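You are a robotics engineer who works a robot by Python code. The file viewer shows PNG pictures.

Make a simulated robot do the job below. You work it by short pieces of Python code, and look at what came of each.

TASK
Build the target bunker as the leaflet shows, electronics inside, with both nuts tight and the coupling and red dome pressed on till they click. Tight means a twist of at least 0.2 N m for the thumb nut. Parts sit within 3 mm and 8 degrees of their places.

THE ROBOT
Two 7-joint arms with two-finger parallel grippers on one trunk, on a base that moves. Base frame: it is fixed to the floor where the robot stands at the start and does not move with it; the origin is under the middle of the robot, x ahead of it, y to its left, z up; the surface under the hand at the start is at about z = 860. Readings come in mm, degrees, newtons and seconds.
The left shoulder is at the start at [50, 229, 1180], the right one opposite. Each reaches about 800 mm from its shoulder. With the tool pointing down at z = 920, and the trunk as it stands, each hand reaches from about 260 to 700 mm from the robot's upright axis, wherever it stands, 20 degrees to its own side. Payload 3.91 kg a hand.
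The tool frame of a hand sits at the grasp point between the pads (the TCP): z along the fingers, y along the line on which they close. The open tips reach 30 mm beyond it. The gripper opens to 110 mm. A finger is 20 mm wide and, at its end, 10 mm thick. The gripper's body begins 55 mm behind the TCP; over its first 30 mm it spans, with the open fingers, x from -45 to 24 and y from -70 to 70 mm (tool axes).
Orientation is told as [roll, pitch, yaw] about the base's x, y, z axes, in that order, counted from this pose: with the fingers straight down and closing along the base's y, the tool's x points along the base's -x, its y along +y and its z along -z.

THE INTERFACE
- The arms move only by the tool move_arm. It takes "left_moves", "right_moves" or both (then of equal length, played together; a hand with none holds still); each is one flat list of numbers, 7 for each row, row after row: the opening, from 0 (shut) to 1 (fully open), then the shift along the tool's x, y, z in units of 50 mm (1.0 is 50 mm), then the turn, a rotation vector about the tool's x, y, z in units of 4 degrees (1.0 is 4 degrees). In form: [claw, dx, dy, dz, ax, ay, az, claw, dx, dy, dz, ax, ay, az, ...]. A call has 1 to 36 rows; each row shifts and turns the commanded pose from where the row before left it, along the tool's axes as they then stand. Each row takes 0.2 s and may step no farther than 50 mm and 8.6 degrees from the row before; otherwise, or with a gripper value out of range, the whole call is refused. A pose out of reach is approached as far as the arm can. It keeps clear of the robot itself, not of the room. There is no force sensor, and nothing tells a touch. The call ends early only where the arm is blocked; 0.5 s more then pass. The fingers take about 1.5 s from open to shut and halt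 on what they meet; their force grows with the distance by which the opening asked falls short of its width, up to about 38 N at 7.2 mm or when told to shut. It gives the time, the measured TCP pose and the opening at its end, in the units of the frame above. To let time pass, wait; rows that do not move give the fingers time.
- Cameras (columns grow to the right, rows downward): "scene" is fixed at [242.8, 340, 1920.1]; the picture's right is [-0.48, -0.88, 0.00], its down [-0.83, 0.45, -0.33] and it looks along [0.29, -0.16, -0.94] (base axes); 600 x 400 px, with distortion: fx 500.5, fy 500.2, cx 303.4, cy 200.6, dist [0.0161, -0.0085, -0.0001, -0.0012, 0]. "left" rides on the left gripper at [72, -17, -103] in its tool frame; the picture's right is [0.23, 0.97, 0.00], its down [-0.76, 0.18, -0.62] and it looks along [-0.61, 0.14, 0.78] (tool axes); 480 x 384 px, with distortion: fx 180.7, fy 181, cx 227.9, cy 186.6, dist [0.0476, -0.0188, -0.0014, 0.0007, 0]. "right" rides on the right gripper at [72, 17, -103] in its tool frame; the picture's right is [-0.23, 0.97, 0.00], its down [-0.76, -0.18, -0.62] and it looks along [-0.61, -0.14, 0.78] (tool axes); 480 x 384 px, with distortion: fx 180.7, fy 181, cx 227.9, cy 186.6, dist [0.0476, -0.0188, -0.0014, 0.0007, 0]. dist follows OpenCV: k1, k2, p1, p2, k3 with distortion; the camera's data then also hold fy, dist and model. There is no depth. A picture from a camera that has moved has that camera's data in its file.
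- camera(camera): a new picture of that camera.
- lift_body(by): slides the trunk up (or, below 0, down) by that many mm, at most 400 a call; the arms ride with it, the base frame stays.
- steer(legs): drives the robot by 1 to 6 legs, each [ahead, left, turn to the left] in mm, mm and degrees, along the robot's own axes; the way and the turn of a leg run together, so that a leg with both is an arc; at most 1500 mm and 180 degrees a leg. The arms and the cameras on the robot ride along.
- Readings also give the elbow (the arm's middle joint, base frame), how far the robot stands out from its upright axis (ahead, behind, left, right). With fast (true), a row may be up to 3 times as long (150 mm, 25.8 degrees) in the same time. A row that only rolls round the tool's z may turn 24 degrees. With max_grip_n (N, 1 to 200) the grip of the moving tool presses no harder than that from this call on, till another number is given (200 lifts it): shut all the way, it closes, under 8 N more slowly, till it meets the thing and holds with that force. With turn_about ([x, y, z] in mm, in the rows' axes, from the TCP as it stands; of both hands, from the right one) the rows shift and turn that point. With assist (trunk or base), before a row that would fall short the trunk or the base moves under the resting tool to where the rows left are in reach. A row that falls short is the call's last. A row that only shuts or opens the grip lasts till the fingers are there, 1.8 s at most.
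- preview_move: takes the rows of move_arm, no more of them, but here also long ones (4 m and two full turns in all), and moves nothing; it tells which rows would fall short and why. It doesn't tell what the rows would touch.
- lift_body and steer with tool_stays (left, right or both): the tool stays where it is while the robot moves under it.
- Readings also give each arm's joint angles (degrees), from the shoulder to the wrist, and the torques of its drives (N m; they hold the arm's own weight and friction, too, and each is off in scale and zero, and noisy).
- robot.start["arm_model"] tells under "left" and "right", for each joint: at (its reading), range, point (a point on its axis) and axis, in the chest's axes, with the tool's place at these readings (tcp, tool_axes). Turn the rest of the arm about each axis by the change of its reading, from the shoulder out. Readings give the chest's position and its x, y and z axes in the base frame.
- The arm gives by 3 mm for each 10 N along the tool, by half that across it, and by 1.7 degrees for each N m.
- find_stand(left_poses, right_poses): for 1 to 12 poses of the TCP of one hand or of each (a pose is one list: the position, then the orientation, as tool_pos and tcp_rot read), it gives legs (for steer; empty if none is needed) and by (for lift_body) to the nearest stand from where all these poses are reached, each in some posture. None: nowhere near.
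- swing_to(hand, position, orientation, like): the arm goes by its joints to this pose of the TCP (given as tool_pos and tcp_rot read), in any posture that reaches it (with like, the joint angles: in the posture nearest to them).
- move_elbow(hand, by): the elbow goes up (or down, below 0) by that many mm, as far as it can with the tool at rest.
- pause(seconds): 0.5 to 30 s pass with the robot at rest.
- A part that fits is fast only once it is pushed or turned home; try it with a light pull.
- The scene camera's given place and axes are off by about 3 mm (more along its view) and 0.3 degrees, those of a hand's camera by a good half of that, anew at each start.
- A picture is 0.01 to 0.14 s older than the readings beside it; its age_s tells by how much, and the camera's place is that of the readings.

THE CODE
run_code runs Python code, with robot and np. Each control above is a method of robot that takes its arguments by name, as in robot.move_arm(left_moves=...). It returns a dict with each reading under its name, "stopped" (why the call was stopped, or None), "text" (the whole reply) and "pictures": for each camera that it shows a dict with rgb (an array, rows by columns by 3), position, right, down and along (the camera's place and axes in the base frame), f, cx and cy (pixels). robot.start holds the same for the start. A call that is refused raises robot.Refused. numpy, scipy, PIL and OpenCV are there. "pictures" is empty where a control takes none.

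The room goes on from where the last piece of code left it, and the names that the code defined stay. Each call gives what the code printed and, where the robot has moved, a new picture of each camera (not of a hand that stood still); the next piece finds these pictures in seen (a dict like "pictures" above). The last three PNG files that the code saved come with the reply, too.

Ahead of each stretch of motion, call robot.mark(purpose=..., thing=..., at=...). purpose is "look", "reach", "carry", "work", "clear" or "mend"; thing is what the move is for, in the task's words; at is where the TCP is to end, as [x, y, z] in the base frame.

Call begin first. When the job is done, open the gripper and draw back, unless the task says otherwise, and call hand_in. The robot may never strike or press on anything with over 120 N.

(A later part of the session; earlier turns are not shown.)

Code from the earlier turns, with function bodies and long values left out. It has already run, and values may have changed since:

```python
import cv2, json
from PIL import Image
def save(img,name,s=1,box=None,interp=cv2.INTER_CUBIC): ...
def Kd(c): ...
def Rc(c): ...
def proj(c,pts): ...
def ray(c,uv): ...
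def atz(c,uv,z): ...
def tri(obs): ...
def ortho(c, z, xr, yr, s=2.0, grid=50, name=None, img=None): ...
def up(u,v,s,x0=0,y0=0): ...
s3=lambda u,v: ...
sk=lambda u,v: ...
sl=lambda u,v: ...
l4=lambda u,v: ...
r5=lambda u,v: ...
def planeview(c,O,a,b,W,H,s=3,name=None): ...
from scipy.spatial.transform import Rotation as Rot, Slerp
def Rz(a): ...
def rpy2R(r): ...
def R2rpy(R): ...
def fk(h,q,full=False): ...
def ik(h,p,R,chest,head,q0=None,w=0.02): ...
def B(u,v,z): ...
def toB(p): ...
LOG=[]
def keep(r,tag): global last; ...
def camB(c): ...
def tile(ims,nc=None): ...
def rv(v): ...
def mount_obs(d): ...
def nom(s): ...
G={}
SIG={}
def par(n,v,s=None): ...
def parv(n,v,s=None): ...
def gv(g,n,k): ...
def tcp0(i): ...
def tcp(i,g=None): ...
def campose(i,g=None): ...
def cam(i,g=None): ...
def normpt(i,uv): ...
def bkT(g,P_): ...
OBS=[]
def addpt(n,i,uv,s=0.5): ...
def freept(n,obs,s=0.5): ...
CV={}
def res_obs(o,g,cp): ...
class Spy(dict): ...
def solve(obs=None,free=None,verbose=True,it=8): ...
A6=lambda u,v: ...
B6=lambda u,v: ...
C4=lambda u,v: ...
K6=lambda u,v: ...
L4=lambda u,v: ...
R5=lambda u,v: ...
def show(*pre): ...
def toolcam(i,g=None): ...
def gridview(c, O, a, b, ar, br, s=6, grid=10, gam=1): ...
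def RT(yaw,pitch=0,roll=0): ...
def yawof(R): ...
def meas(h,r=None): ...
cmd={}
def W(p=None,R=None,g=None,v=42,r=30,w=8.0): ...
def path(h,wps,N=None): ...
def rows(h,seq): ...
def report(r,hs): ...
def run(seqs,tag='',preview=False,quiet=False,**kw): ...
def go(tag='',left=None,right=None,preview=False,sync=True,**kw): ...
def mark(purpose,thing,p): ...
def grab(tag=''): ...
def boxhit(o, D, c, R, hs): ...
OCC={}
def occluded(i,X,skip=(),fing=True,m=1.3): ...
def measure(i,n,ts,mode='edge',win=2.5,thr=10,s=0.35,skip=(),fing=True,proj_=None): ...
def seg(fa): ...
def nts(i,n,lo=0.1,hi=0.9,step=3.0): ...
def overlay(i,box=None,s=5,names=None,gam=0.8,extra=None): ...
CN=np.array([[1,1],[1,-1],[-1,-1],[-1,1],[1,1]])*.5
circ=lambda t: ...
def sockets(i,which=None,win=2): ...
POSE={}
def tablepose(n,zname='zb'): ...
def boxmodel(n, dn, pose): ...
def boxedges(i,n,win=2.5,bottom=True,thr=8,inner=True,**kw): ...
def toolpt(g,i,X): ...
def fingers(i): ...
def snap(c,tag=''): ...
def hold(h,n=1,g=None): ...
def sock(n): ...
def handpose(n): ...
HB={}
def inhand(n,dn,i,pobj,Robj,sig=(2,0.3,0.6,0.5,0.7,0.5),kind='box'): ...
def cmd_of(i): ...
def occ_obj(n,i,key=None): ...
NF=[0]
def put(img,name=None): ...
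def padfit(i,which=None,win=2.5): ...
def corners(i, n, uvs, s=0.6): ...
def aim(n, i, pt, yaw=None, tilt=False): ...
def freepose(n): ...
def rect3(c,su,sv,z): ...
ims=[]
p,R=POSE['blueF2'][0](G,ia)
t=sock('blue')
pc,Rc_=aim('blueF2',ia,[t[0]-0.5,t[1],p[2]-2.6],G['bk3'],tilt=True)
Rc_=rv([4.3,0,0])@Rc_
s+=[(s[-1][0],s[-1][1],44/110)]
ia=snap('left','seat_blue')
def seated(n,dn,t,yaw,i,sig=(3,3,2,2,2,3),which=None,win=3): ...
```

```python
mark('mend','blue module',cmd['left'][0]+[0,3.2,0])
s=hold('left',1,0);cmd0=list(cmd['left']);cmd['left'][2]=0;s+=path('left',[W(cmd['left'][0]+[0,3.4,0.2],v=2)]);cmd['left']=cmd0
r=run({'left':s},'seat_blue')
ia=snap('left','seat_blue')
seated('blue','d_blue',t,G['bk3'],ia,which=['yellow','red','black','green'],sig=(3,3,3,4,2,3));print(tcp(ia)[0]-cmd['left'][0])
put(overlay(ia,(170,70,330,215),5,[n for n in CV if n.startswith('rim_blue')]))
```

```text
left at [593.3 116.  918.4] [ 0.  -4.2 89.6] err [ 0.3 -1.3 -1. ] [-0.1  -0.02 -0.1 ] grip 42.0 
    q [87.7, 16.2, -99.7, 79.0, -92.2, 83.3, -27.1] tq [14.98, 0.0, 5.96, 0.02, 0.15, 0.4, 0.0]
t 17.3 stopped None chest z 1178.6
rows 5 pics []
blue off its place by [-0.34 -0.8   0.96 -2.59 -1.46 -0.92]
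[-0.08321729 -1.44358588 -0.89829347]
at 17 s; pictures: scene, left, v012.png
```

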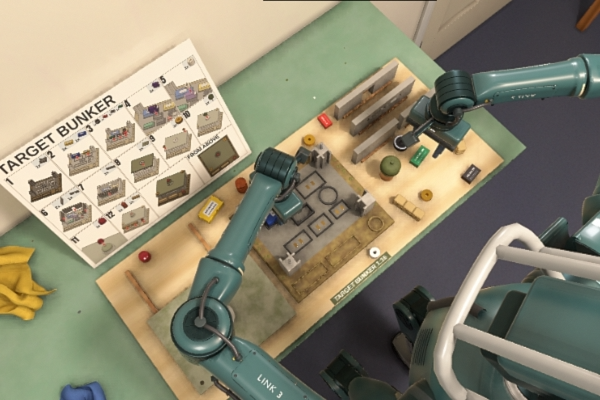

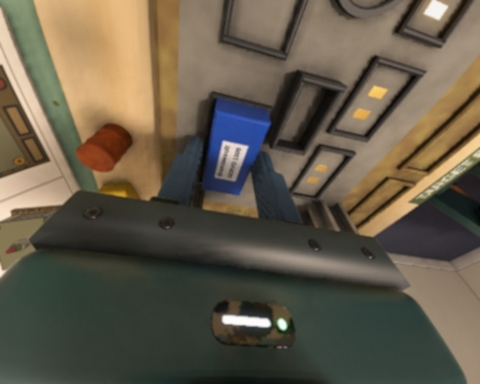

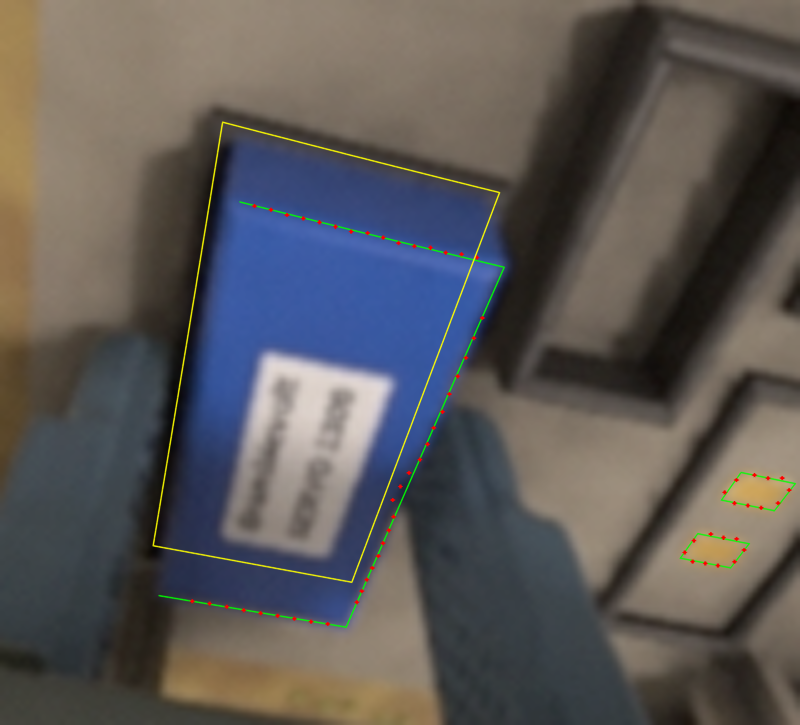

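```python
mark('mend','blue module',cmd['left'][0]+[0,0,5])
s=hold('left',1,47);cmd0=list(cmd['left']);cmd['left'][2]=47/110;s+=path('left',[W(cmd['left'][0]+[0,0,5],89.7,v=5,w=3)]);cmd['left']=cmd0
r=run({'left':s},'seat_blue')
ia=snap('left','seat_blue')
parv('l_blue',[18,33,0,0],[3,3,0.3,0.3])
def label(i,n,ln,win=2.5):
    pose,dn=POSE[n]
    for k in range(4):
        def fa(g,i,k=k):
            p,R=pose(g,i);l=gv(g,ln,4);return np.c_[l[2:]+CN[k:k+2]*l[:2],[g[dn+'2']]*2]@R.T+p
        CV[f'{n}L{k}']=seg(fa);measure(i,f'{n}L{k}',nts(i,f'{n}L{k}',.1,.9,2),'edge',win,15,s=0.3,skip=[x for x in OCC if x.startswith(n[:4])])
OBS[:]=[o for o in OBS if not(o['i']==15 and o['n'].startswith('blueS'))]
seated('blue','d_blue',t,G['bk3'],ia,which=['yellow','red','black','green'],sig=(3,3,3,4,2,3))
for rep in range(2):
    for i,n in ((8,'blueT'),(10,'blueH'),(12,'blueF'),(13,'blueF2'),(14,'blueS14'),(ia,f'blueS{ia}')): label(i,n,'l_blue',3 if rep==0 else 2)
    solve(verbose=False)
show('l_blue','d_blue','zb','bk','f_blue2_','z_blue_14',f'z_blue_{ia}');print(sock('blue'))
put(overlay(ia,(170,70,330,215),5,[n for n in CV if n.startswith('rim_blue')]))
```

```text
left at [592.9 116.2 924.6] [ 0.3  0.  89.7] err [-0.1 -1.1  0.2] [ 0.   0.3 -0. ] grip 46.9 
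    q [87.3, 18.6, -97.8, 80.5, -91.0, 81.1, -28.1] tq [14.78, -0.07, 6.97, 0.33, 0.08, -0.06, -0.06]
t 18.7 stopped None chest z 1178.6
rows 4 pics []
blue off its place by [-0.33 -1.29  1.11 -2.62 -1.74 -0.89]
l_blue [17.88, 35.14, -0.24, 0.99] +- [0.1, 0.18, 0.06, 0.07]
d_blue [34.03, 69.7, 17.8] +- [0.15, 0.31, 0.37]
zb [867.35] +- [0.69]
bk [549.78, 66.11, 882.92, -0.28] +- [0.26, 0.25, 0.61, 0.12]
f_blue2_ [592.18, 107.38, 886.93, -4.81, -0.55, -0.53] +- [0.3, 0.35, 0.33, 0.34, 0.56, 0.26]
z_blue_14 [592.78, 112.34, 886.37, -4.06, -0.78, -0.6] +- [0.36, 0.58, 0.62, 0.43, 0.8, 0.27]
z_blue_16 [592.71, 112.11, 886.14, -4.41, -0.73, -0.54] +- [0.4, 0.61, 0.8, 0.6, 0.93, 0.35]
[592.51531905 114.9008215  882.92498957]
at 19 s; pictures: scene, left, v013.png
```

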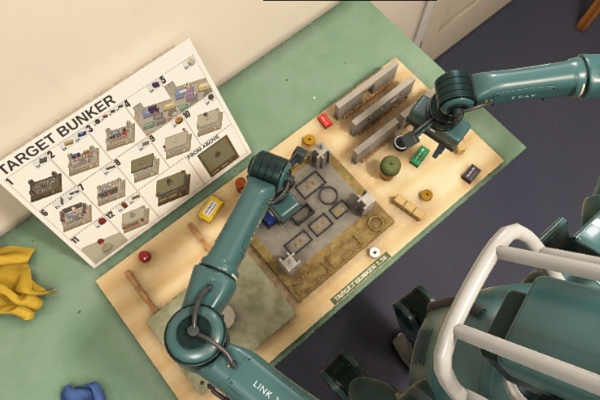

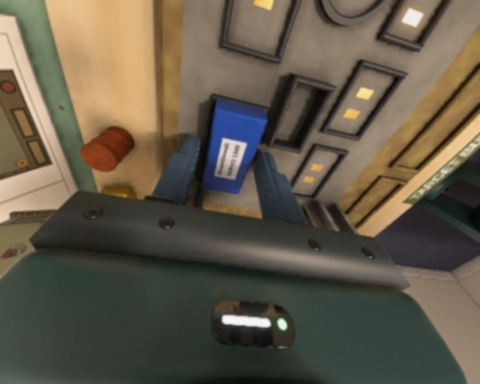

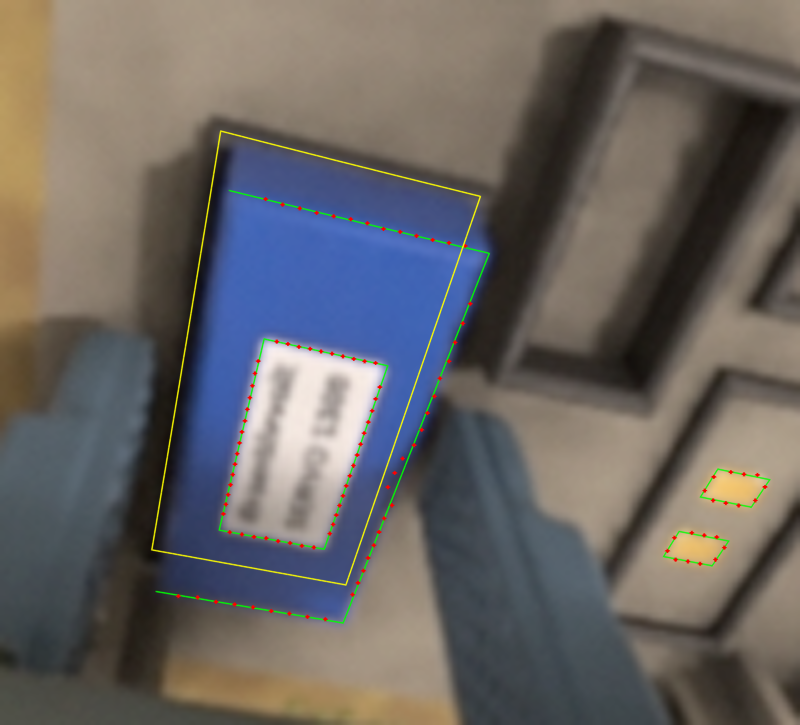

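```python
def gomove(h,wps,first=None,lastg=None,tag='',settle=0,**kw):
    # optional grip row first, a path, optional grip row last
    s=[];c0=list(cmd[h])
    if first is not None: s+=hold(h,1,first);cmd[h]=[c0[0],c0[1],first/110]
    if wps: s+=path(h,wps)
    cmd[h]=c0
    s+=[s[-1]]*settle if s else []
    if lastg is not None: s+=[(*(s[-1] if s else c0)[:2],lastg/110)]
    return run({h:s},tag,**kw)
mark('mend','blue module',cmd['left'][0]+[0,3,0])
r=gomove('left',[W(cmd['left'][0]+[0,3.1,0],v=2)],first=0)
ia=snap('left','seat_blue')
def seated(n,dn,t,yaw,i,sig=(3,3,3,4,2,3),which=None,win=3,ln=None,init=None):
    k=f'z_{n}_{i}_';parv(k,[*t,0,0,yaw],sig);boxmodel(f'{n}S{i}',dn,freepose(k))
    if init is not None:
        for j in range(6): G[f'{k}{j}']=init[j]
    for rep in range(3):
        occ_obj(f'{n}S{i}',i);boxedges(i,f'{n}S{i}',win,bottom=False);padfit(i,which,3)
        if ln: label(i,f'{n}S{i}',ln,win)
        solve(verbose=False,free=[k,f'i{i}_'])
    print(n,'off its place by',(gv(G,k,6)-[*t,0,0,yaw]).round(2),'hand err',(tcp(i)[0]-cmd_of(i)[0]).round(2))
seated('blue','d_blue',sock('blue'),G['bk3'],ia,which=['yellow','red','black','green'],ln='l_blue',init=gv(G,'z_blue_16_',6)+[0,3,0,0,0,0])
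put(overlay(ia,(170,70,330,215),5,[n for n in CV if n.startswith('rim_blue')]))
```

```text
left at [592.2 119.  924.4] [ 0.3  0.  89.7] err [-0.8 -1.5 -0. ] [ 0.   0.3 -0. ] grip 33.4 
    q [87.3, 19.2, -97.8, 81.0, -91.1, 81.1, -28.2] tq [15.25, -0.18, 6.31, 0.64, 0.02, -0.07, 0.06]
t 20.6 stopped None chest z 1178.6
rows 4 pics []
blue off its place by [-0.1   0.46  2.96 -4.39 -0.67 -0.37] hand err [-0.63 -1.59 -0.47]
at 21 s; pictures: scene, left, v014.png
```

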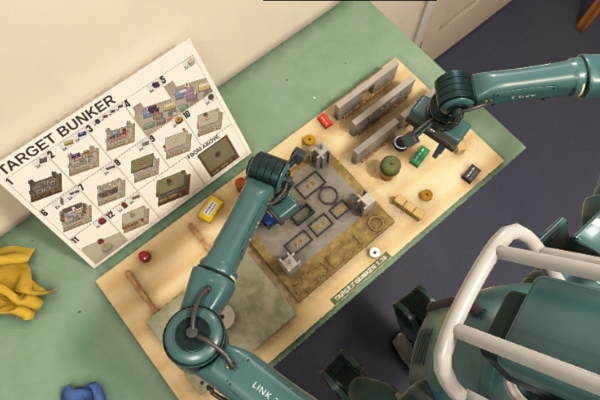

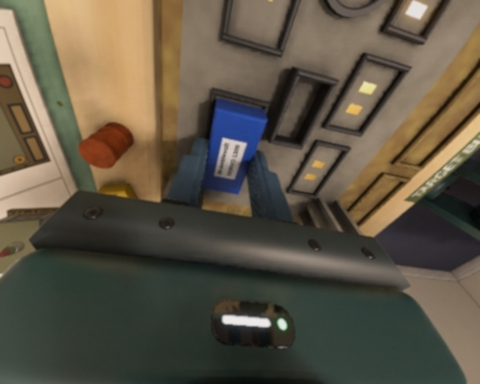

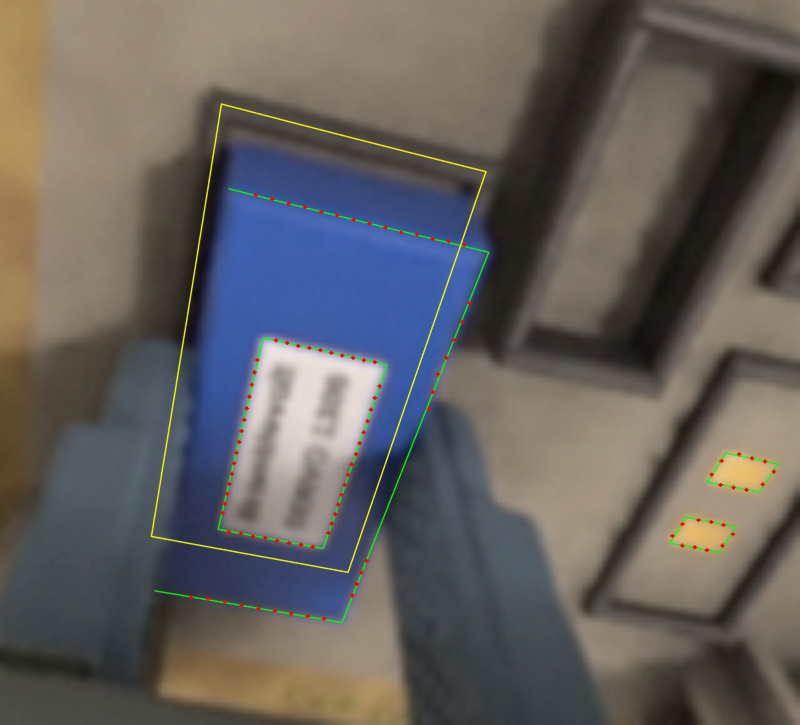

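```python
pc,_=aim('blueS17',ia,sock('blue')+[0,0.3,0.3],G['bk3'],tilt=True);pc[0]=cmd['left'][0][0];print(pc)
mark('mend','blue module',pc)
r=gomove('left',[W(pc,rv([4.2,0,0])@RT(89.7),v=3,w=2.5)],lastg=46,settle=1)
ia=snap('left','seat_blue')
seated('blue','d_blue',sock('blue'),G['bk3'],ia,which=['yellow','red','black','green'],ln='l_blue')
put(overlay(ia,(170,70,330,215),5,[n for n in CV if n.startswith('rim_blue')]))
put(tile([ortho(cam(i),881,(650,730),(170,270),5,10) for i in (3,2,5,14)]))
```

```text
[593.         117.37175676 921.91001664]
left at [592.1 116.  921.9] [ 0.  -4.2 89.7] err [-0.9 -1.3 -0. ] [-0.   -0.02 -0.  ] grip 46.3 
    q [87.9, 16.3, -99.3, 78.9, -91.9, 83.7, -27.3] tq [15.51, -1.38, 5.98, -0.05, 0.03, 0.04, 0.01]
t 21.9 stopped None chest z 1178.6
rows 5 pics []
blue off its place by [ 0.78 -0.08  1.46 -0.63 -1.13 -0.37] hand err [-0.05 -1.16  0.04]
at 22 s; pictures: scene, left, v015.png
```

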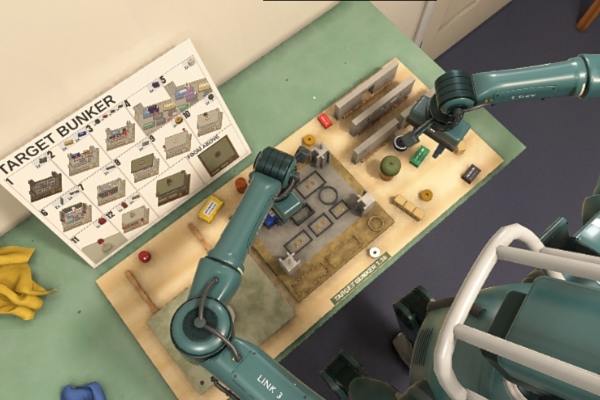

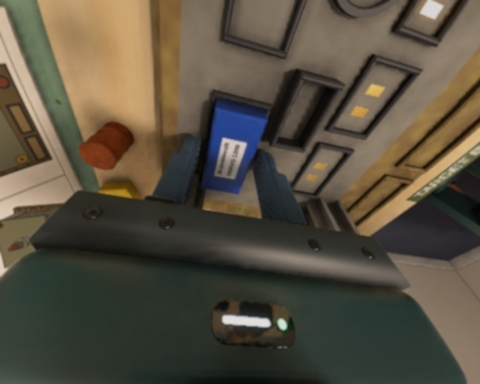

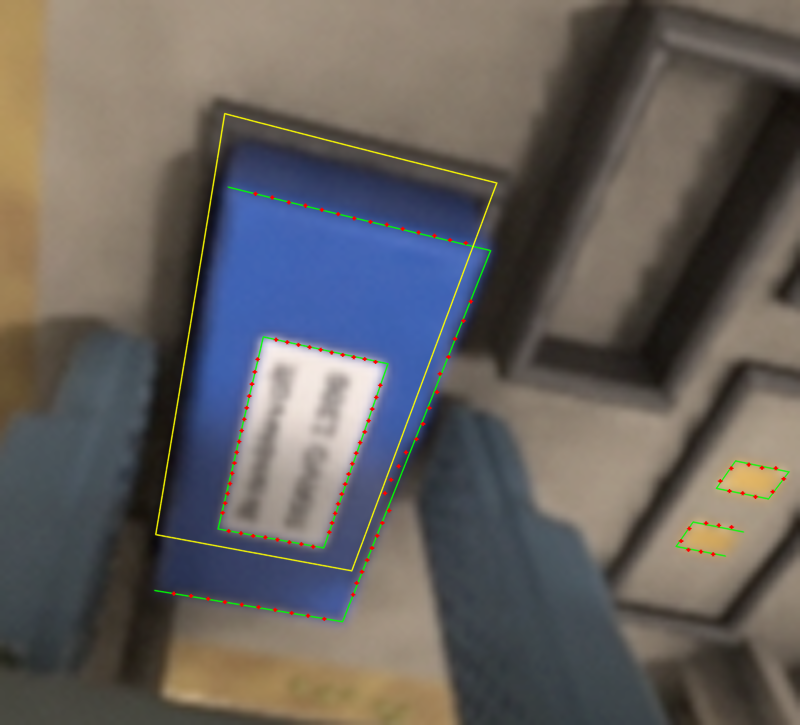

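```python
def put(img,name=None):
    if max(img.shape[:2])>1990: img=cv2.resize(img,None,fx=1990/max(img.shape[:2]),fy=1990/max(img.shape[:2]),interpolation=cv2.INTER_AREA)
    NF[0]+=1;Image.fromarray(img).save(f'v{NF[0]:03d}.png')
OCC['blue_in']=(sock('blue')+[0,0,9],0,(17,35,9),18,1e9)
parv('d_yellow',[30,55,14],[1,1,4]);parv('t_yellow',[688,220,18]);boxmodel('yellowT','d_yellow',tablepose('t_yellow'))
for rep in range(2):
    for i in (2,5,6): boxedges(i,'yellowT',2)
    solve(verbose=False,free=['d_yellow','t_yellow'])
show('d_yellow','t_yellow')
y=gv(G,'t_yellow',3);mark('reach','yellow module',[y[0],y[1],904])
c0=cmd['left'][0]
r=go('pre_yellow',left=[W(c0+[0,0,78],92,48,r=28),W([y[0],y[1],1000],90+y[2],50,r=45),W([y[0],y[1],940],v=30)])
ia=snap('left','pre_yellow')
def refit(i,n,pre,win=4,which=None,**kw):
    for rep in range(3):
        boxedges(i,n,win if rep==0 else 2.5,**kw)
        if which: padfit(i,which,3)
        solve(verbose=False,free=list(pre)+[f'i{i}_'])
    show(*pre);print('edges',sum(len(o['t']) for o in OBS if o['i']==i and o['n'].startswith(n) and o['k']=='c'),'hand err',(tcp(i)[0]-cmd_of(i)[0]).round(2))
refit(ia,'yellowT',['t_yellow','d_yellow'])
put(overlay(ia,(150,0,450,215),4))
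```

```text
d_yellow [29.67, 54.49, 11.68] +- [0.66, 0.64, 1.36]
t_yellow [691.05, 218.28, 18.68] +- [0.55, 0.36, 0.94]
left at [689.9 217.8 938.6] [-1.000e-01 -1.000e-01  1.088e+02] err [-1.1 -0.5 -1.4] [ 0.13 -0.06  0.12] grip 50.5 
    q [87.3, 19.7, -95.4, 55.1, -88.5, 83.5, -35.8] tq [16.89, -0.52, 5.33, 0.35, -0.05, -0.06, 0.03]
t 23.9 stopped None chest z 1178.6
rows 8 pics []
t_yellow [690.0, 219.14, 18.53] +- [0.3, 0.28, 0.42]
d_yellow [29.41, 54.3, 14.4] +- [0.3, 0.35, 0.62]
edges 52 hand err [-1.18 -1.15 -1.59]
at 24 s; pictures: scene, left, v017.png
```

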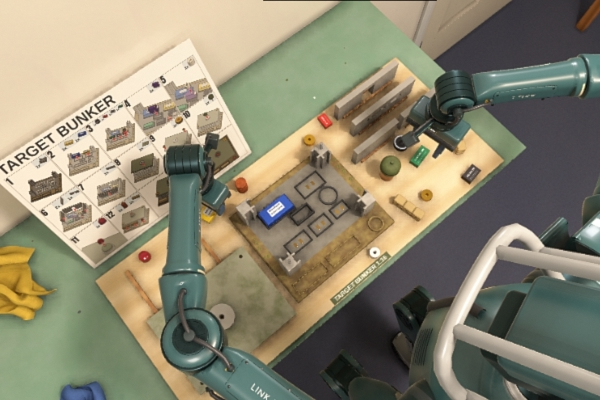

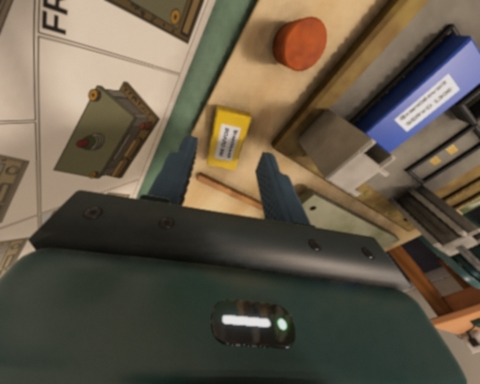

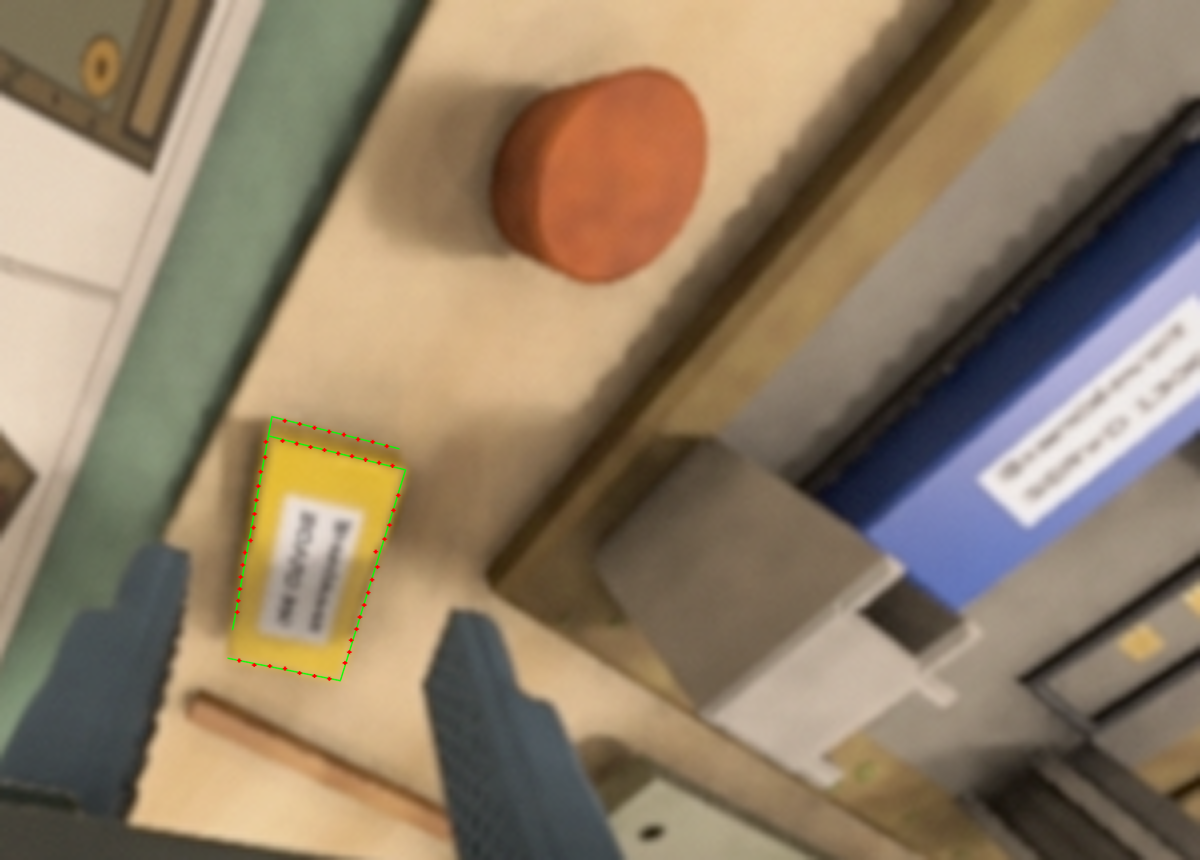

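```python
def avg(c,i,n=6):
    a=[LOG[i]['rgb'].astype(float)]+[robot.camera(camera=c)['pictures'][c]['rgb'].astype(float) for _ in range(n)]
    return np.mean(a,0).clip(0,255).astype(np.uint8)
im=avg('left',ia,3)
put(tile([ortho(cam(ia),882,(665,715),(185,255),10,0,img=im),ortho(cam(ia),901,(565,620),(75,155),9,0,img=im),ortho(cam(3),882,(665,715),(185,255),8,0)]))
```

```text
at 24 s; pictures: v018.png
```

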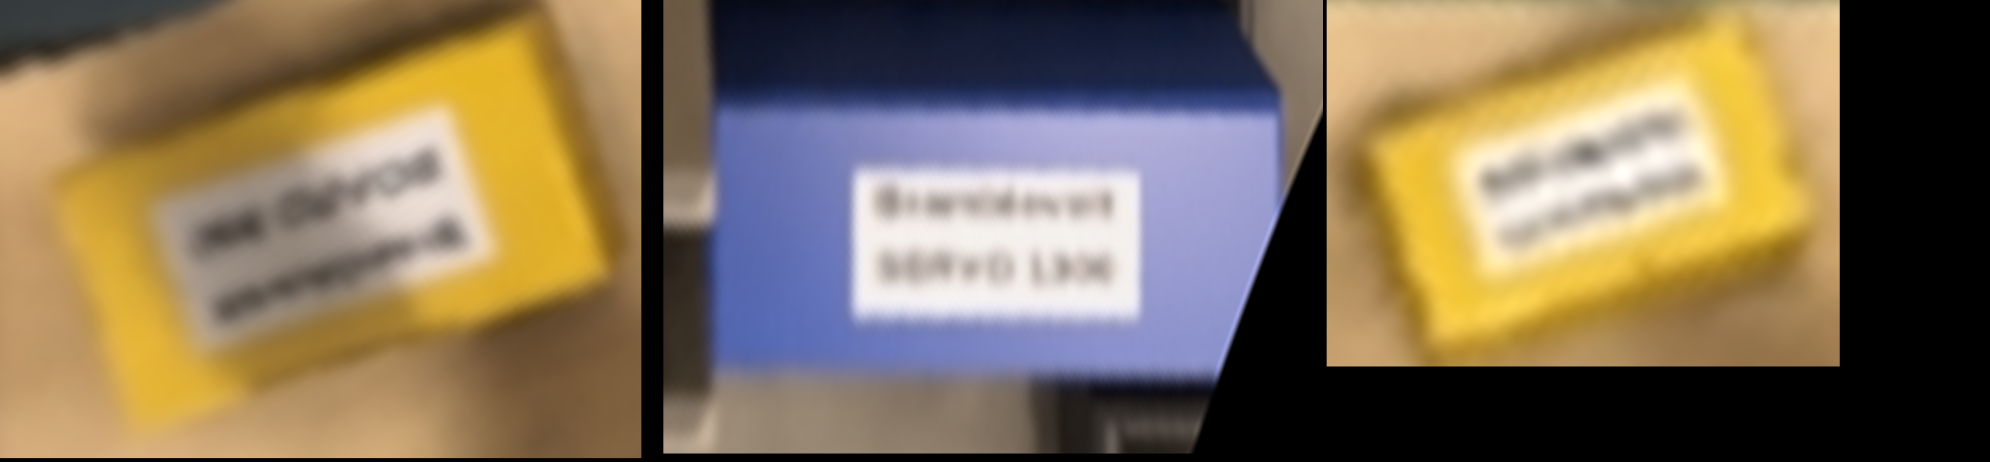

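```python
def herr(i): return tcp(i)[0]-cmd_of(i)[0]
def checkpart(i,n,dn,pre,ln=None):
    # refit the lying part in picture i alone, and tell how far it is from where it was
    k=f'c_{n}_{i}_';parv(k,gv(G,pre,3),[4,4,5]);boxmodel(f'{n}C{i}',dn,tablepose(k))
    for rep in range(2):
        boxedges(i,f'{n}C{i}',3.5 if rep==0 else 2.5);rs=solve(obs=[o for o in OBS if o['i']==i],verbose=False,free=[k,f'i{i}_'])
    e=np.concatenate(rs);d=gv(G,k,3)-gv(G,pre,3);print('moved by',d.round(2),'edges',len(e),'med',np.median(abs(e)).round(2))
    return np.abs(d[:2]).max()<2.5 and len(e)>35 and np.median(abs(e))<0.6
y=gv(G,'t_yellow',3);pg=np.array([y[0],y[1],904.2])-herr(ia)*[0.7,0.7,0.7]
mark('reach','yellow module',pg)
r=gomove('left',[W(pg,90+y[2],45,v=20)])
ib=snap('left','at_yellow');ok=checkpart(ib,'yellow','d_yellow','t_yellow');print(ok)
if ok:
    r=gomove('left',None,first=0);ic=snap('left','grip_yellow');ok=checkpart(ic,'yellow','d_yellow','t_yellow')
    put(tile([overlay(ib,(150,60,330,215),4),overlay(ic,(150,60,330,215),4)]))
else: put(overlay(ib,(150,0,450,215),4))
```

```text
left at [690.2 218.8 906.2] [-1.000e-01 -2.000e-01  1.088e+02] err [-0.6 -1.1  0.9] [ 0.22 -0.03  0.27] grip 45.1 
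    q [84.1, 19.0, -96.2, 53.3, -89.7, 80.3, -36.7] tq [16.99, -1.17, 5.76, 0.26, 0.06, 0.01, -0.08]
t 25.4 stopped None chest z 1178.6
rows 4 pics []
moved by [ 0.2   0.76 -0.45] edges 61 med 0.35
True
left at [690.3 218.7 906.2] [ 1.000e-01 -1.000e-01  1.088e+02] err [-0.5 -1.2  0.9] [0.06 0.13 0.27] grip 29.3 
    q [84.1, 19.0, -96.2, 53.3, -89.7, 80.3, -36.7] tq [16.84, -0.32, 5.13, 0.13, 0.07, -0.05, 0.06]
t 26.4 stopped None chest z 1178.6
rows 1 pics []
moved by [-0.24  0.39 -0.61] edges 40 med 0.31
at 26 s; pictures: scene, left, v019.png
```

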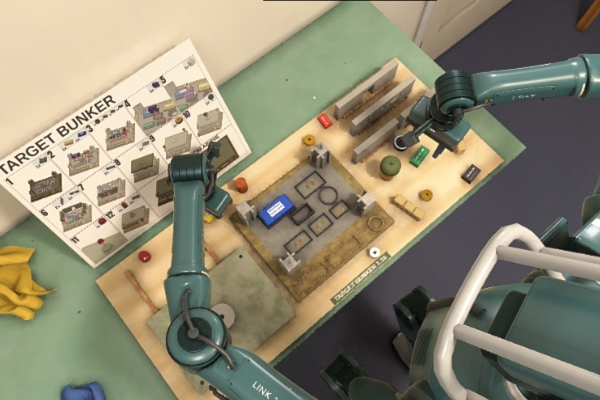

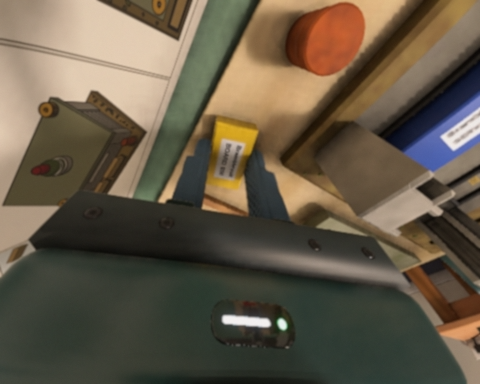

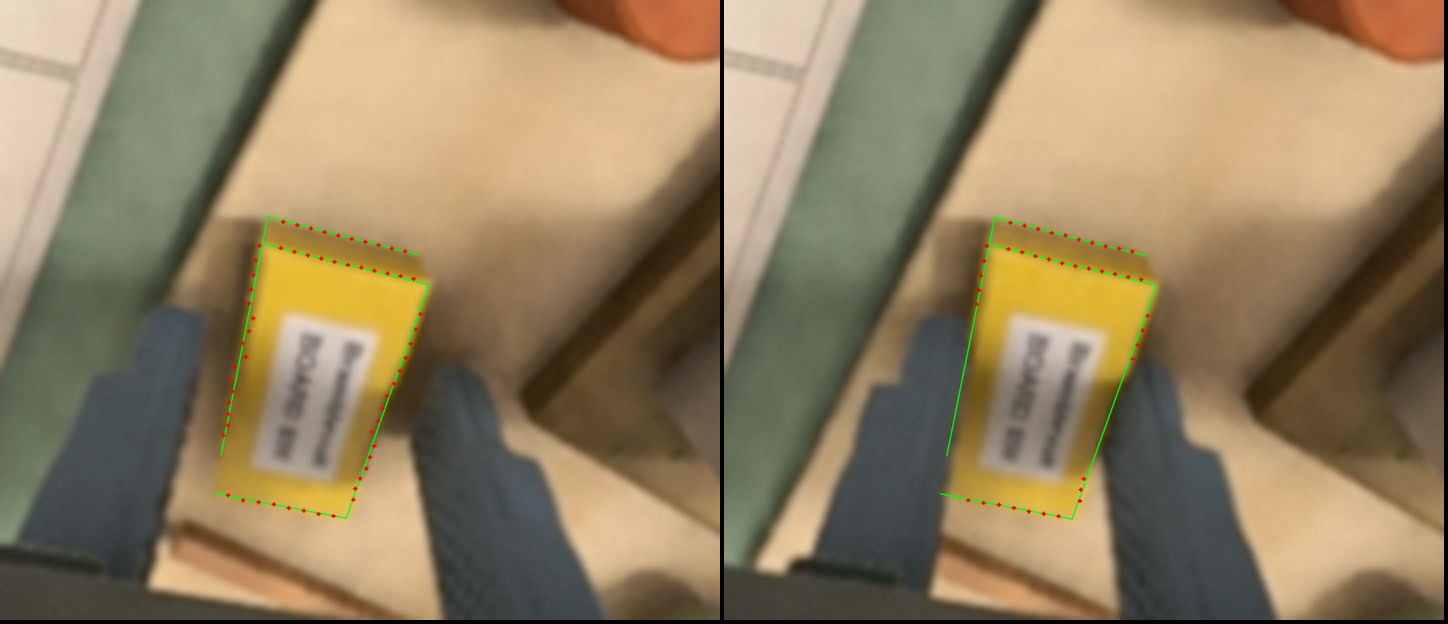

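```python
def inhand2(n,dn,i,k):
    # in-hand model from the lying fit k in the grip picture i
    p,R=tcp(i);e=R.T@(np.array([G[k+'0'],G[k+'1'],G['zb']])-p)
    M=R.T@Rz(G[k+'2']);a=np.round(np.degrees(np.arctan2(M[1,0],-M[0,0]))/90)*90
    HB['h_'+n]=np.diag([-1.,1,-1])@Rz(a);w=np.degrees(Rot.from_matrix(M@HB['h_'+n].T).as_rotvec())
    parv('h_'+n,[e[0],0,e[2],w[0],w[1],0],[2,0.4,0.6,0.5,0.7,1]);boxmodel(n+'H',dn,handpose('h_'+n));print('in hand',e.round(2),w.round(2))
inhand2('yellow','d_yellow',ic,f'c_yellow_{ic}_')
t=sock('yellow');c0=cmd['left'][0];hz=G['h_yellow2']
mv=[W(c0+[0,0,100],140,r=50,w=8.5),W([t[0],t[1],1006],240,r=40,w=8.5),W([t[0],t[1]+1,t[2]+hz+13],269.7,v=30,w=8.5)]
r=go(preview=True,left=mv)
if 'every row' in r['text']:
    mark('carry','yellow module',[t[0],t[1],t[2]+hz])
    r=go('over_yellow',left=mv);ia=snap('left','over_yellow')
    occ_obj('yellowH',ia);refit(ia,'yellowH',['h_yellow'],which=['green','black','red'])
    print(POSE['yellowH'][0](G,ia),t)
    put(overlay(ia,(30,0,330,215),5,[n for n in CV if n.startswith('rim_')]))
```

```text
in hand [-3.000e-02 -1.700e-01  3.739e+01] [0.   0.11 0.77]
21 rows: every row is in reach
left at [591.9  18.2 932.9] [ -0.1   0.1 -90.5] err [-1.4 -1.6 -0.4] [ 0.1  0.1 -0.2] grip 29.2 
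    q [91.4, 1.4, -102.3, 66.7, -83.8, 79.4, 154.0] tq [15.52, -0.62, 5.94, -0.2, -0.02, -0.02, -0.03]
t 31.0 stopped None chest z 1172.9
rows 21 pics []
h_yellow [0.35, -0.25, 36.3, 0.24, 0.06, 0.07] +- [0.26, 0.16, 0.42, 0.47, 0.41, 0.4]
edges 41 hand err [-0.82 -0.23 -0.29]
(array([592.26818275,  19.97954847, 896.73218821]), array([[-0.99992469, -0.01125723,  0.00488809],
       [ 0.01124316, -0.9999326 , -0.00289707],
       [ 0.00492037, -0.0028419 ,  0.99998386]])) [593.35790125  18.7875562  882.92498957]
at 31 s; pictures: scene, left, v020.png
```

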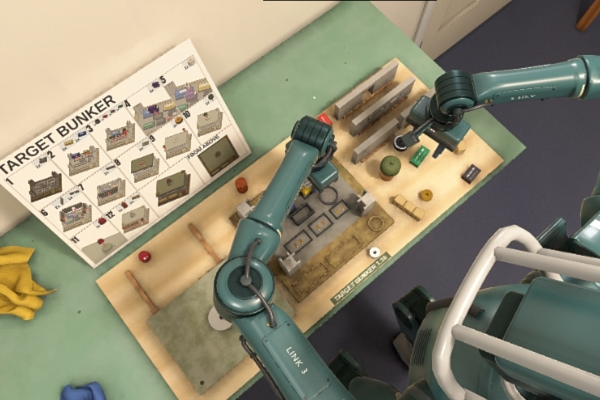

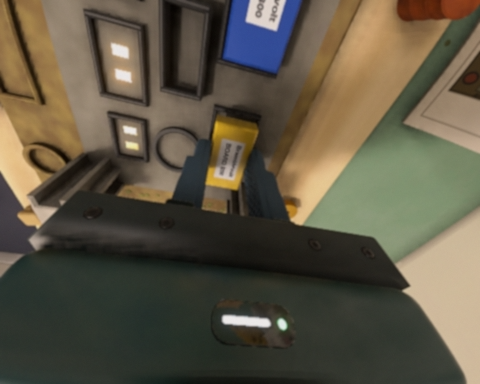

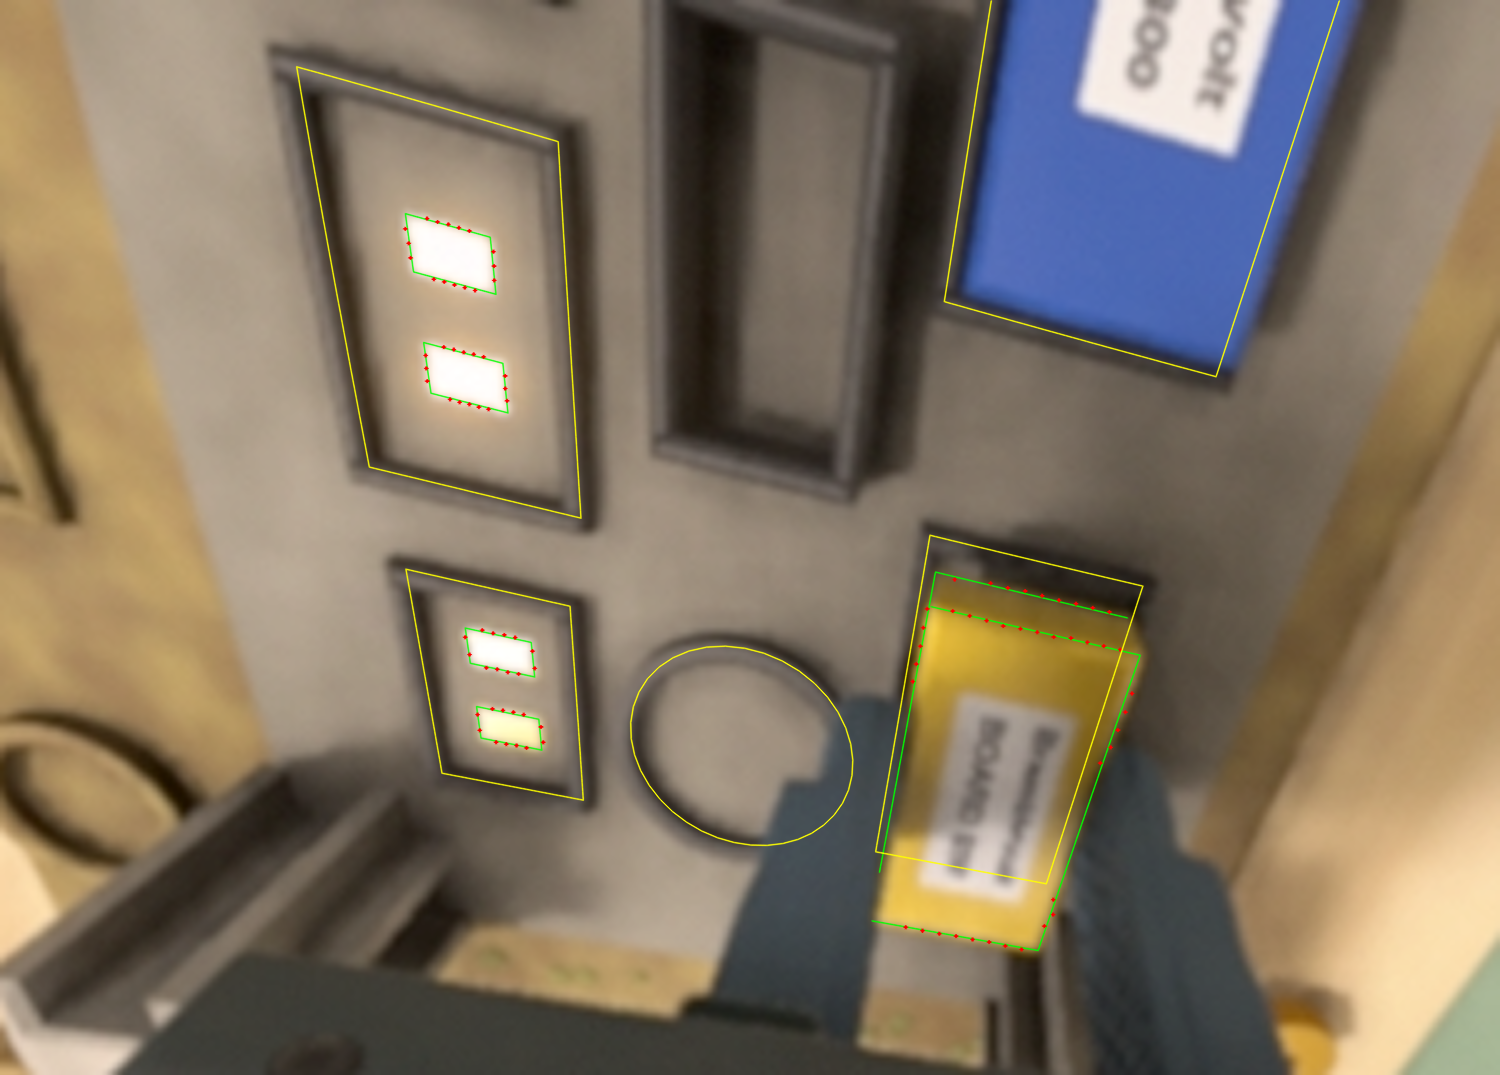

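```python
import time
SIG['d_yellow0']=(30,0.15);SIG['d_yellow1']=(55,0.3);SIG['d_blue0']=(34,0.15);SIG['d_blue1']=(70,0.3)
t0=time.time();solve(verbose=False,it=5);print(time.time()-t0)
show('m_left','bk','zb','h_yellow','d_yellow','s_yellow');t=sock('yellow');print(POSE['yellowH'][0](G,ia)[0],t,herr(ia))
pc,Rn=aim('yellowH',ia,t+[0,0,0.3],180+G['bk3']);print(pc,yawof(Rn),cmd['left'][0])
```

```text
11.167995691299438
m_left [-2.63, 0.39, 3.17, 0.07, -0.06, -0.11] +- [0.15, 0.13, 0.32, 0.05, 0.05, 0.03]
bk [549.76, 66.08, 882.87, -0.24] +- [0.23, 0.22, 0.59, 0.11]
zb [867.26] +- [0.48]
h_yellow [0.07, -0.18, 36.88, 0.16, 0.39, 0.27] +- [0.3, 0.16, 0.48, 0.47, 0.44, 0.4]
d_yellow [30.0, 54.84, 14.31] +- [0.11, 0.19, 0.32]
s_yellow [43.77, -47.14, 34.65, 59.58] +- [0.2, 0.15, 0.19, 0.23]
[592.28432333  19.65357432 896.21064224] [593.32692188  18.75559117 882.86847419] [-0.86974835 -0.27409887 -0.2290699 ]
[594.40193923  18.89169039 920.27386608] -89.70692455272066 [593.35790125  19.7875562  933.31603413]
at 31 s; pictures: none, as the robot has not moved
```

```python
mark('carry','yellow module',pc)
r=gomove('left',[W(pc+[0,0,7],Rn,v=6,r=2),W(pc,v=4)])
ib=snap('left','in_yellow')
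def heldcheck(n,i,t,which,win=2.5,extra=None,**kw):
    for rep in range(2):
        if POSE[n+'H'][1]: occ_obj(n+'H',i);boxedges(i,n+'H',win,bottom=False,**kw)
        if which: padfit(i,which,3)
        if extra: extra(i)
        solve(obs=[o for o in OBS if o['i']==i],verbose=False,free=[f'i{i}_'])
    p,R=POSE[n+'H'][0](G,i);print(n,'off by',(p-t).round(2),'yaw',np.degrees(np.arctan2(R[1,0],R[0,0])).round(2),'hand err',herr(i).round(2));return p-t
d=heldcheck('yellow',ib,t,['black','red'])
put(overlay(ib,(90,60,300,215),5,[n for n in CV if n.startswith('rim_')]))
```

```text
left at [593.1  17.9 921.1] [ -0.    0.1 -89.7] err [-1.3 -1.   0.8] [0.1  0.   0.01] grip 29.2 
    q [90.2, 0.9, -102.9, 65.7, -84.4, 78.4, 154.5] tq [14.41, -1.03, 5.4, -0.5, -0.16, -0.18, 0.1]
t 32.2 stopped None chest z 1172.9
rows 5 pics []
yellow off by [0.06 0.18 1.37] yaw 179.99 hand err [-0.81 -0.07  0.84]
at 32 s; pictures: scene, left, v021.png
```

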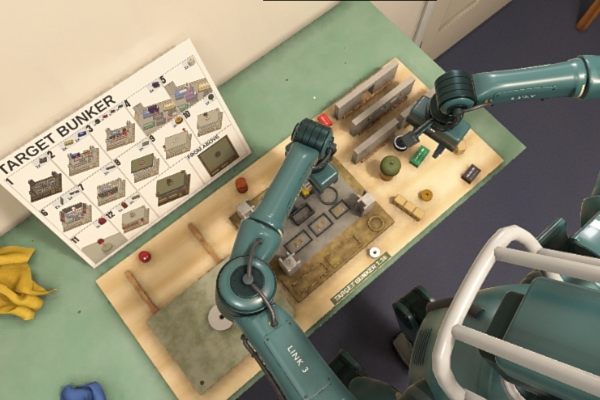

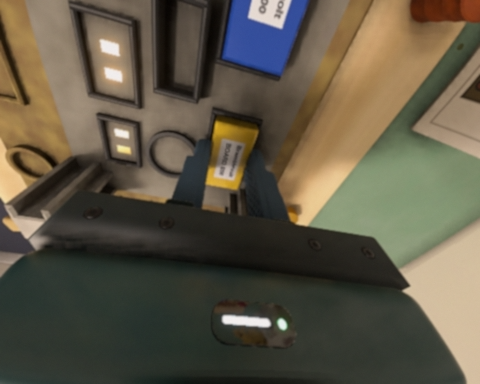

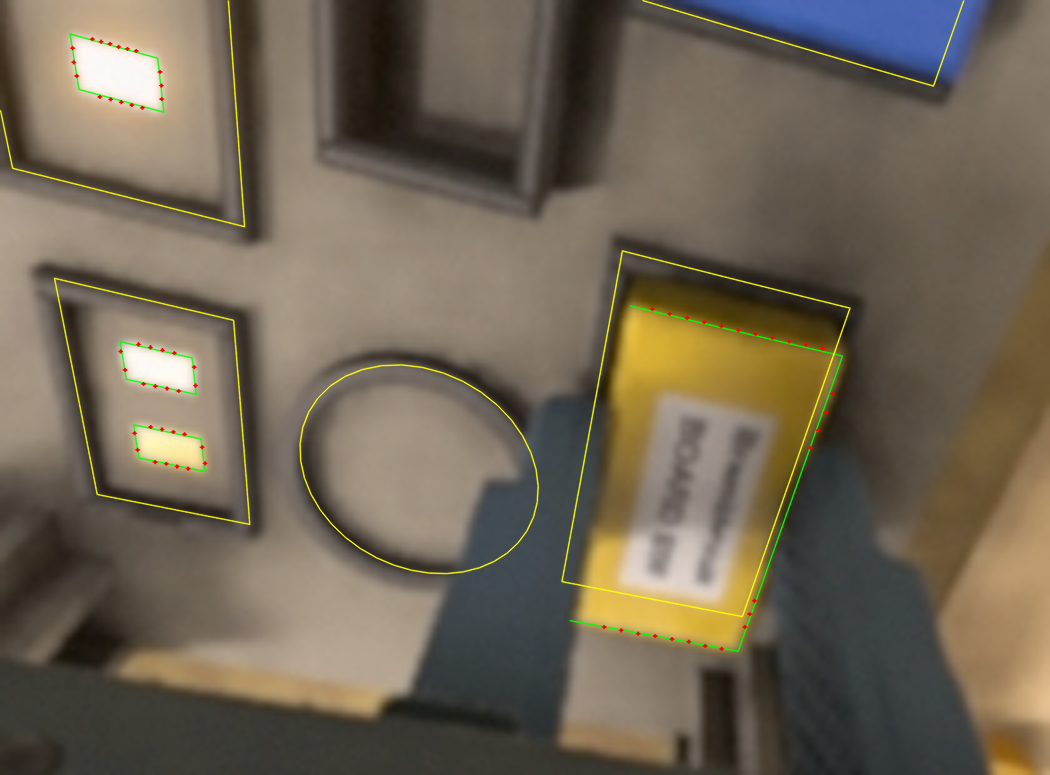

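```python
mark('clear','yellow module',cmd['left'][0])
r=gomove('left',None,first=42);ic=snap('left','rel_yellow')
seated('yellow','d_yellow',t,180+G['bk3'],ic,which=['black','red'],sig=(2,2,2,2,2,3))
show('t_green','d_green');print(herr(7))
OCC['yellow_in']=(sock('yellow')+[0,0,7],0,(15,27.5,7),ic,1e9)
parv('d_black',[25,39,14],[1,1,4]);parv('t_black',[384,-273,7]);boxmodel('blackT','d_black',tablepose('t_black'))
parv('d_red',[20,32,10],[1,1,4]);parv('t_red',[693,-108,-95]);boxmodel('redT','d_red',tablepose('t_red'))
for rep in range(3):
    for i in (1,4,6,7): boxedges(i,'blackT',3 if rep==0 else 2)
    for i in (0,2,4,6): boxedges(i,'redT',2)
    solve(verbose=False,free=['d_black','t_black','d_red','t_red'],obs=[o for o in OBS if o['n'].startswith(('blackT','redT'))])
show('d_black','t_black','d_red','t_red')
put(tile([overlay(7,(120,145,190,205),6),overlay(4,(25,35,95,95),6),overlay(4,(190,165,260,225),6),overlay(6,(290,90,360,150),6),overlay(ic,(180,100,300,200),4)]))
```

```text
left at [594.   18.4 919.3] [  0.    0.1 -89.6] err [-0.4 -0.5 -1. ] [0.1  0.   0.11] grip 42.2 
    q [90.1, 0.9, -103.0, 65.7, -84.5, 78.3, 154.5] tq [15.17, -1.07, 5.64, -0.23, 0.06, 0.06, 0.1]
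t 32.8 stopped None chest z 1172.8
rows 1 pics []
yellow off its place by [-0.11 -0.04  1.15 -0.39  1.14 -0.21] hand err [-0.71 -0.2  -0.14]
t_green [490.5, -219.3, 12.53] +- [0.37, 0.47, 0.44]
d_green [23.37, 49.41, 10.76] +- [0.3, 0.66, 1.1]
[ 0.24930233 -0.66343113 -0.07505662]
d_black [24.08, 37.95, 12.6] +- [0.2, 0.25, 0.28]
t_black [385.47, -276.94, 8.68] +- [0.11, 0.19, 0.46]
d_red [19.5, 31.39, 11.75] +- [0.54, 0.65, 0.89]
t_red [695.75, -112.88, -94.63] +- [0.41, 0.33, 1.1]
at 33 s; pictures: scene, left, v022.png
```

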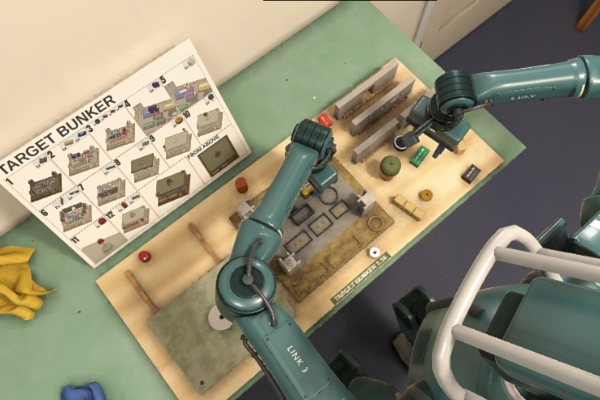

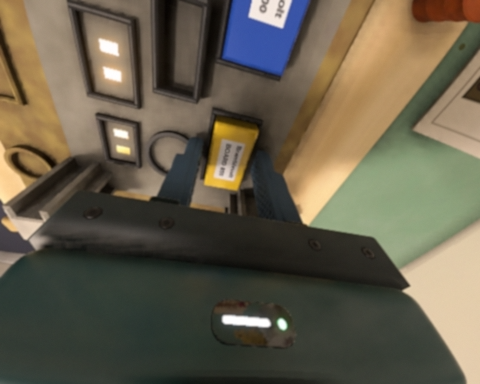

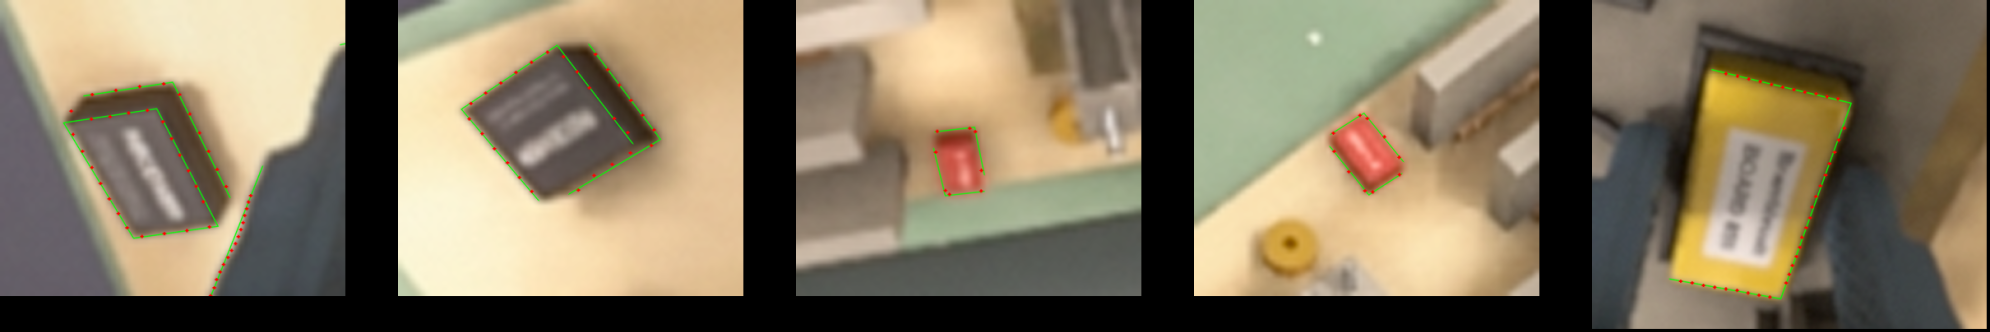

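```python
SIG['d_green0']=(23.5,0.5)
y=gv(G,'t_green',3);pg=np.array([y[0],y[1],867.3+30+5.0])-herr(7)*0.7
c0=cmd['left'][0]
mark('reach','green module (the left hand draws clear)',pg)
r=go('at_green',sync=False,left=[W(c0+[0,0,100],245,r=50,w=8.5),W([540,250,1030],165,60,r=60,w=8.5),W([480,390,1030],100,80,w=8.5)],right=[W(pg,-90+y[2],38,v=20)])
ib=snap('right','at_green');il=snap('left','wait');ok=checkpart(ib,'green','d_green','t_green');print(ok,herr(ib))
if ok:
    r=gomove('right',None,first=0,max_grip_n=20);ic=snap('right','grip_green');ok=checkpart(ic,'green','d_green','t_green')
    put(tile([overlay(ib,(150,60,330,215),4),overlay(ic,(150,60,330,215),4)]))
else: put(overlay(ib,(100,0,400,215),4))
```

```text
left at [ 478.9  389.5 1030. ] [ 0.1  0.1 99.7] err [-1.1 -0.5  0. ] [-0.12  0.08 -0.3 ] grip 80.0 
    q [96.8, 72.9, -90.6, 115.7, -85.5, 94.5, -37.4] tq [8.89, -2.47, 6.38, -0.15, 0.06, 0.07, 0.07]
right at [ 490.5 -220.4  901.3] [ -0.2   0.1 -77.5] err [ 0.1 -1.6 -1.1] [ 0.05  0.22 -0.03] grip 37.7 
    q [92.5, 61.9, -110.4, 113.5, -96.2, 73.0, -50.2] tq [9.53, -1.21, 5.68, 0.08, -0.03, -0.02, 0.02]
t 37.9 stopped None chest z 1182.0
rows 22 pics []
moved by [-0.93 -1.42  0.77] edges 51 med 0.49
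True [-0.4348048  -1.33653757 -0.21744615]
right at [ 490.5 -220.4  901.3] [ -0.2   0.1 -77.5] err [ 0.1 -1.6 -1.1] [ 0.05  0.22 -0.03] grip 22.1 
    q [92.5, 61.9, -110.4, 113.5, -96.2, 73.0, -50.2] tq [9.7, -0.96, 5.68, -0.02, -0.03, -0.04, 0.05]
t 39.1 stopped None chest z 1182.0
rows 1 pics []
moved by [-1.24 -1.33  0.94] edges 30 med 0.7
at 39 s; pictures: scene, right, left, v023.png
```

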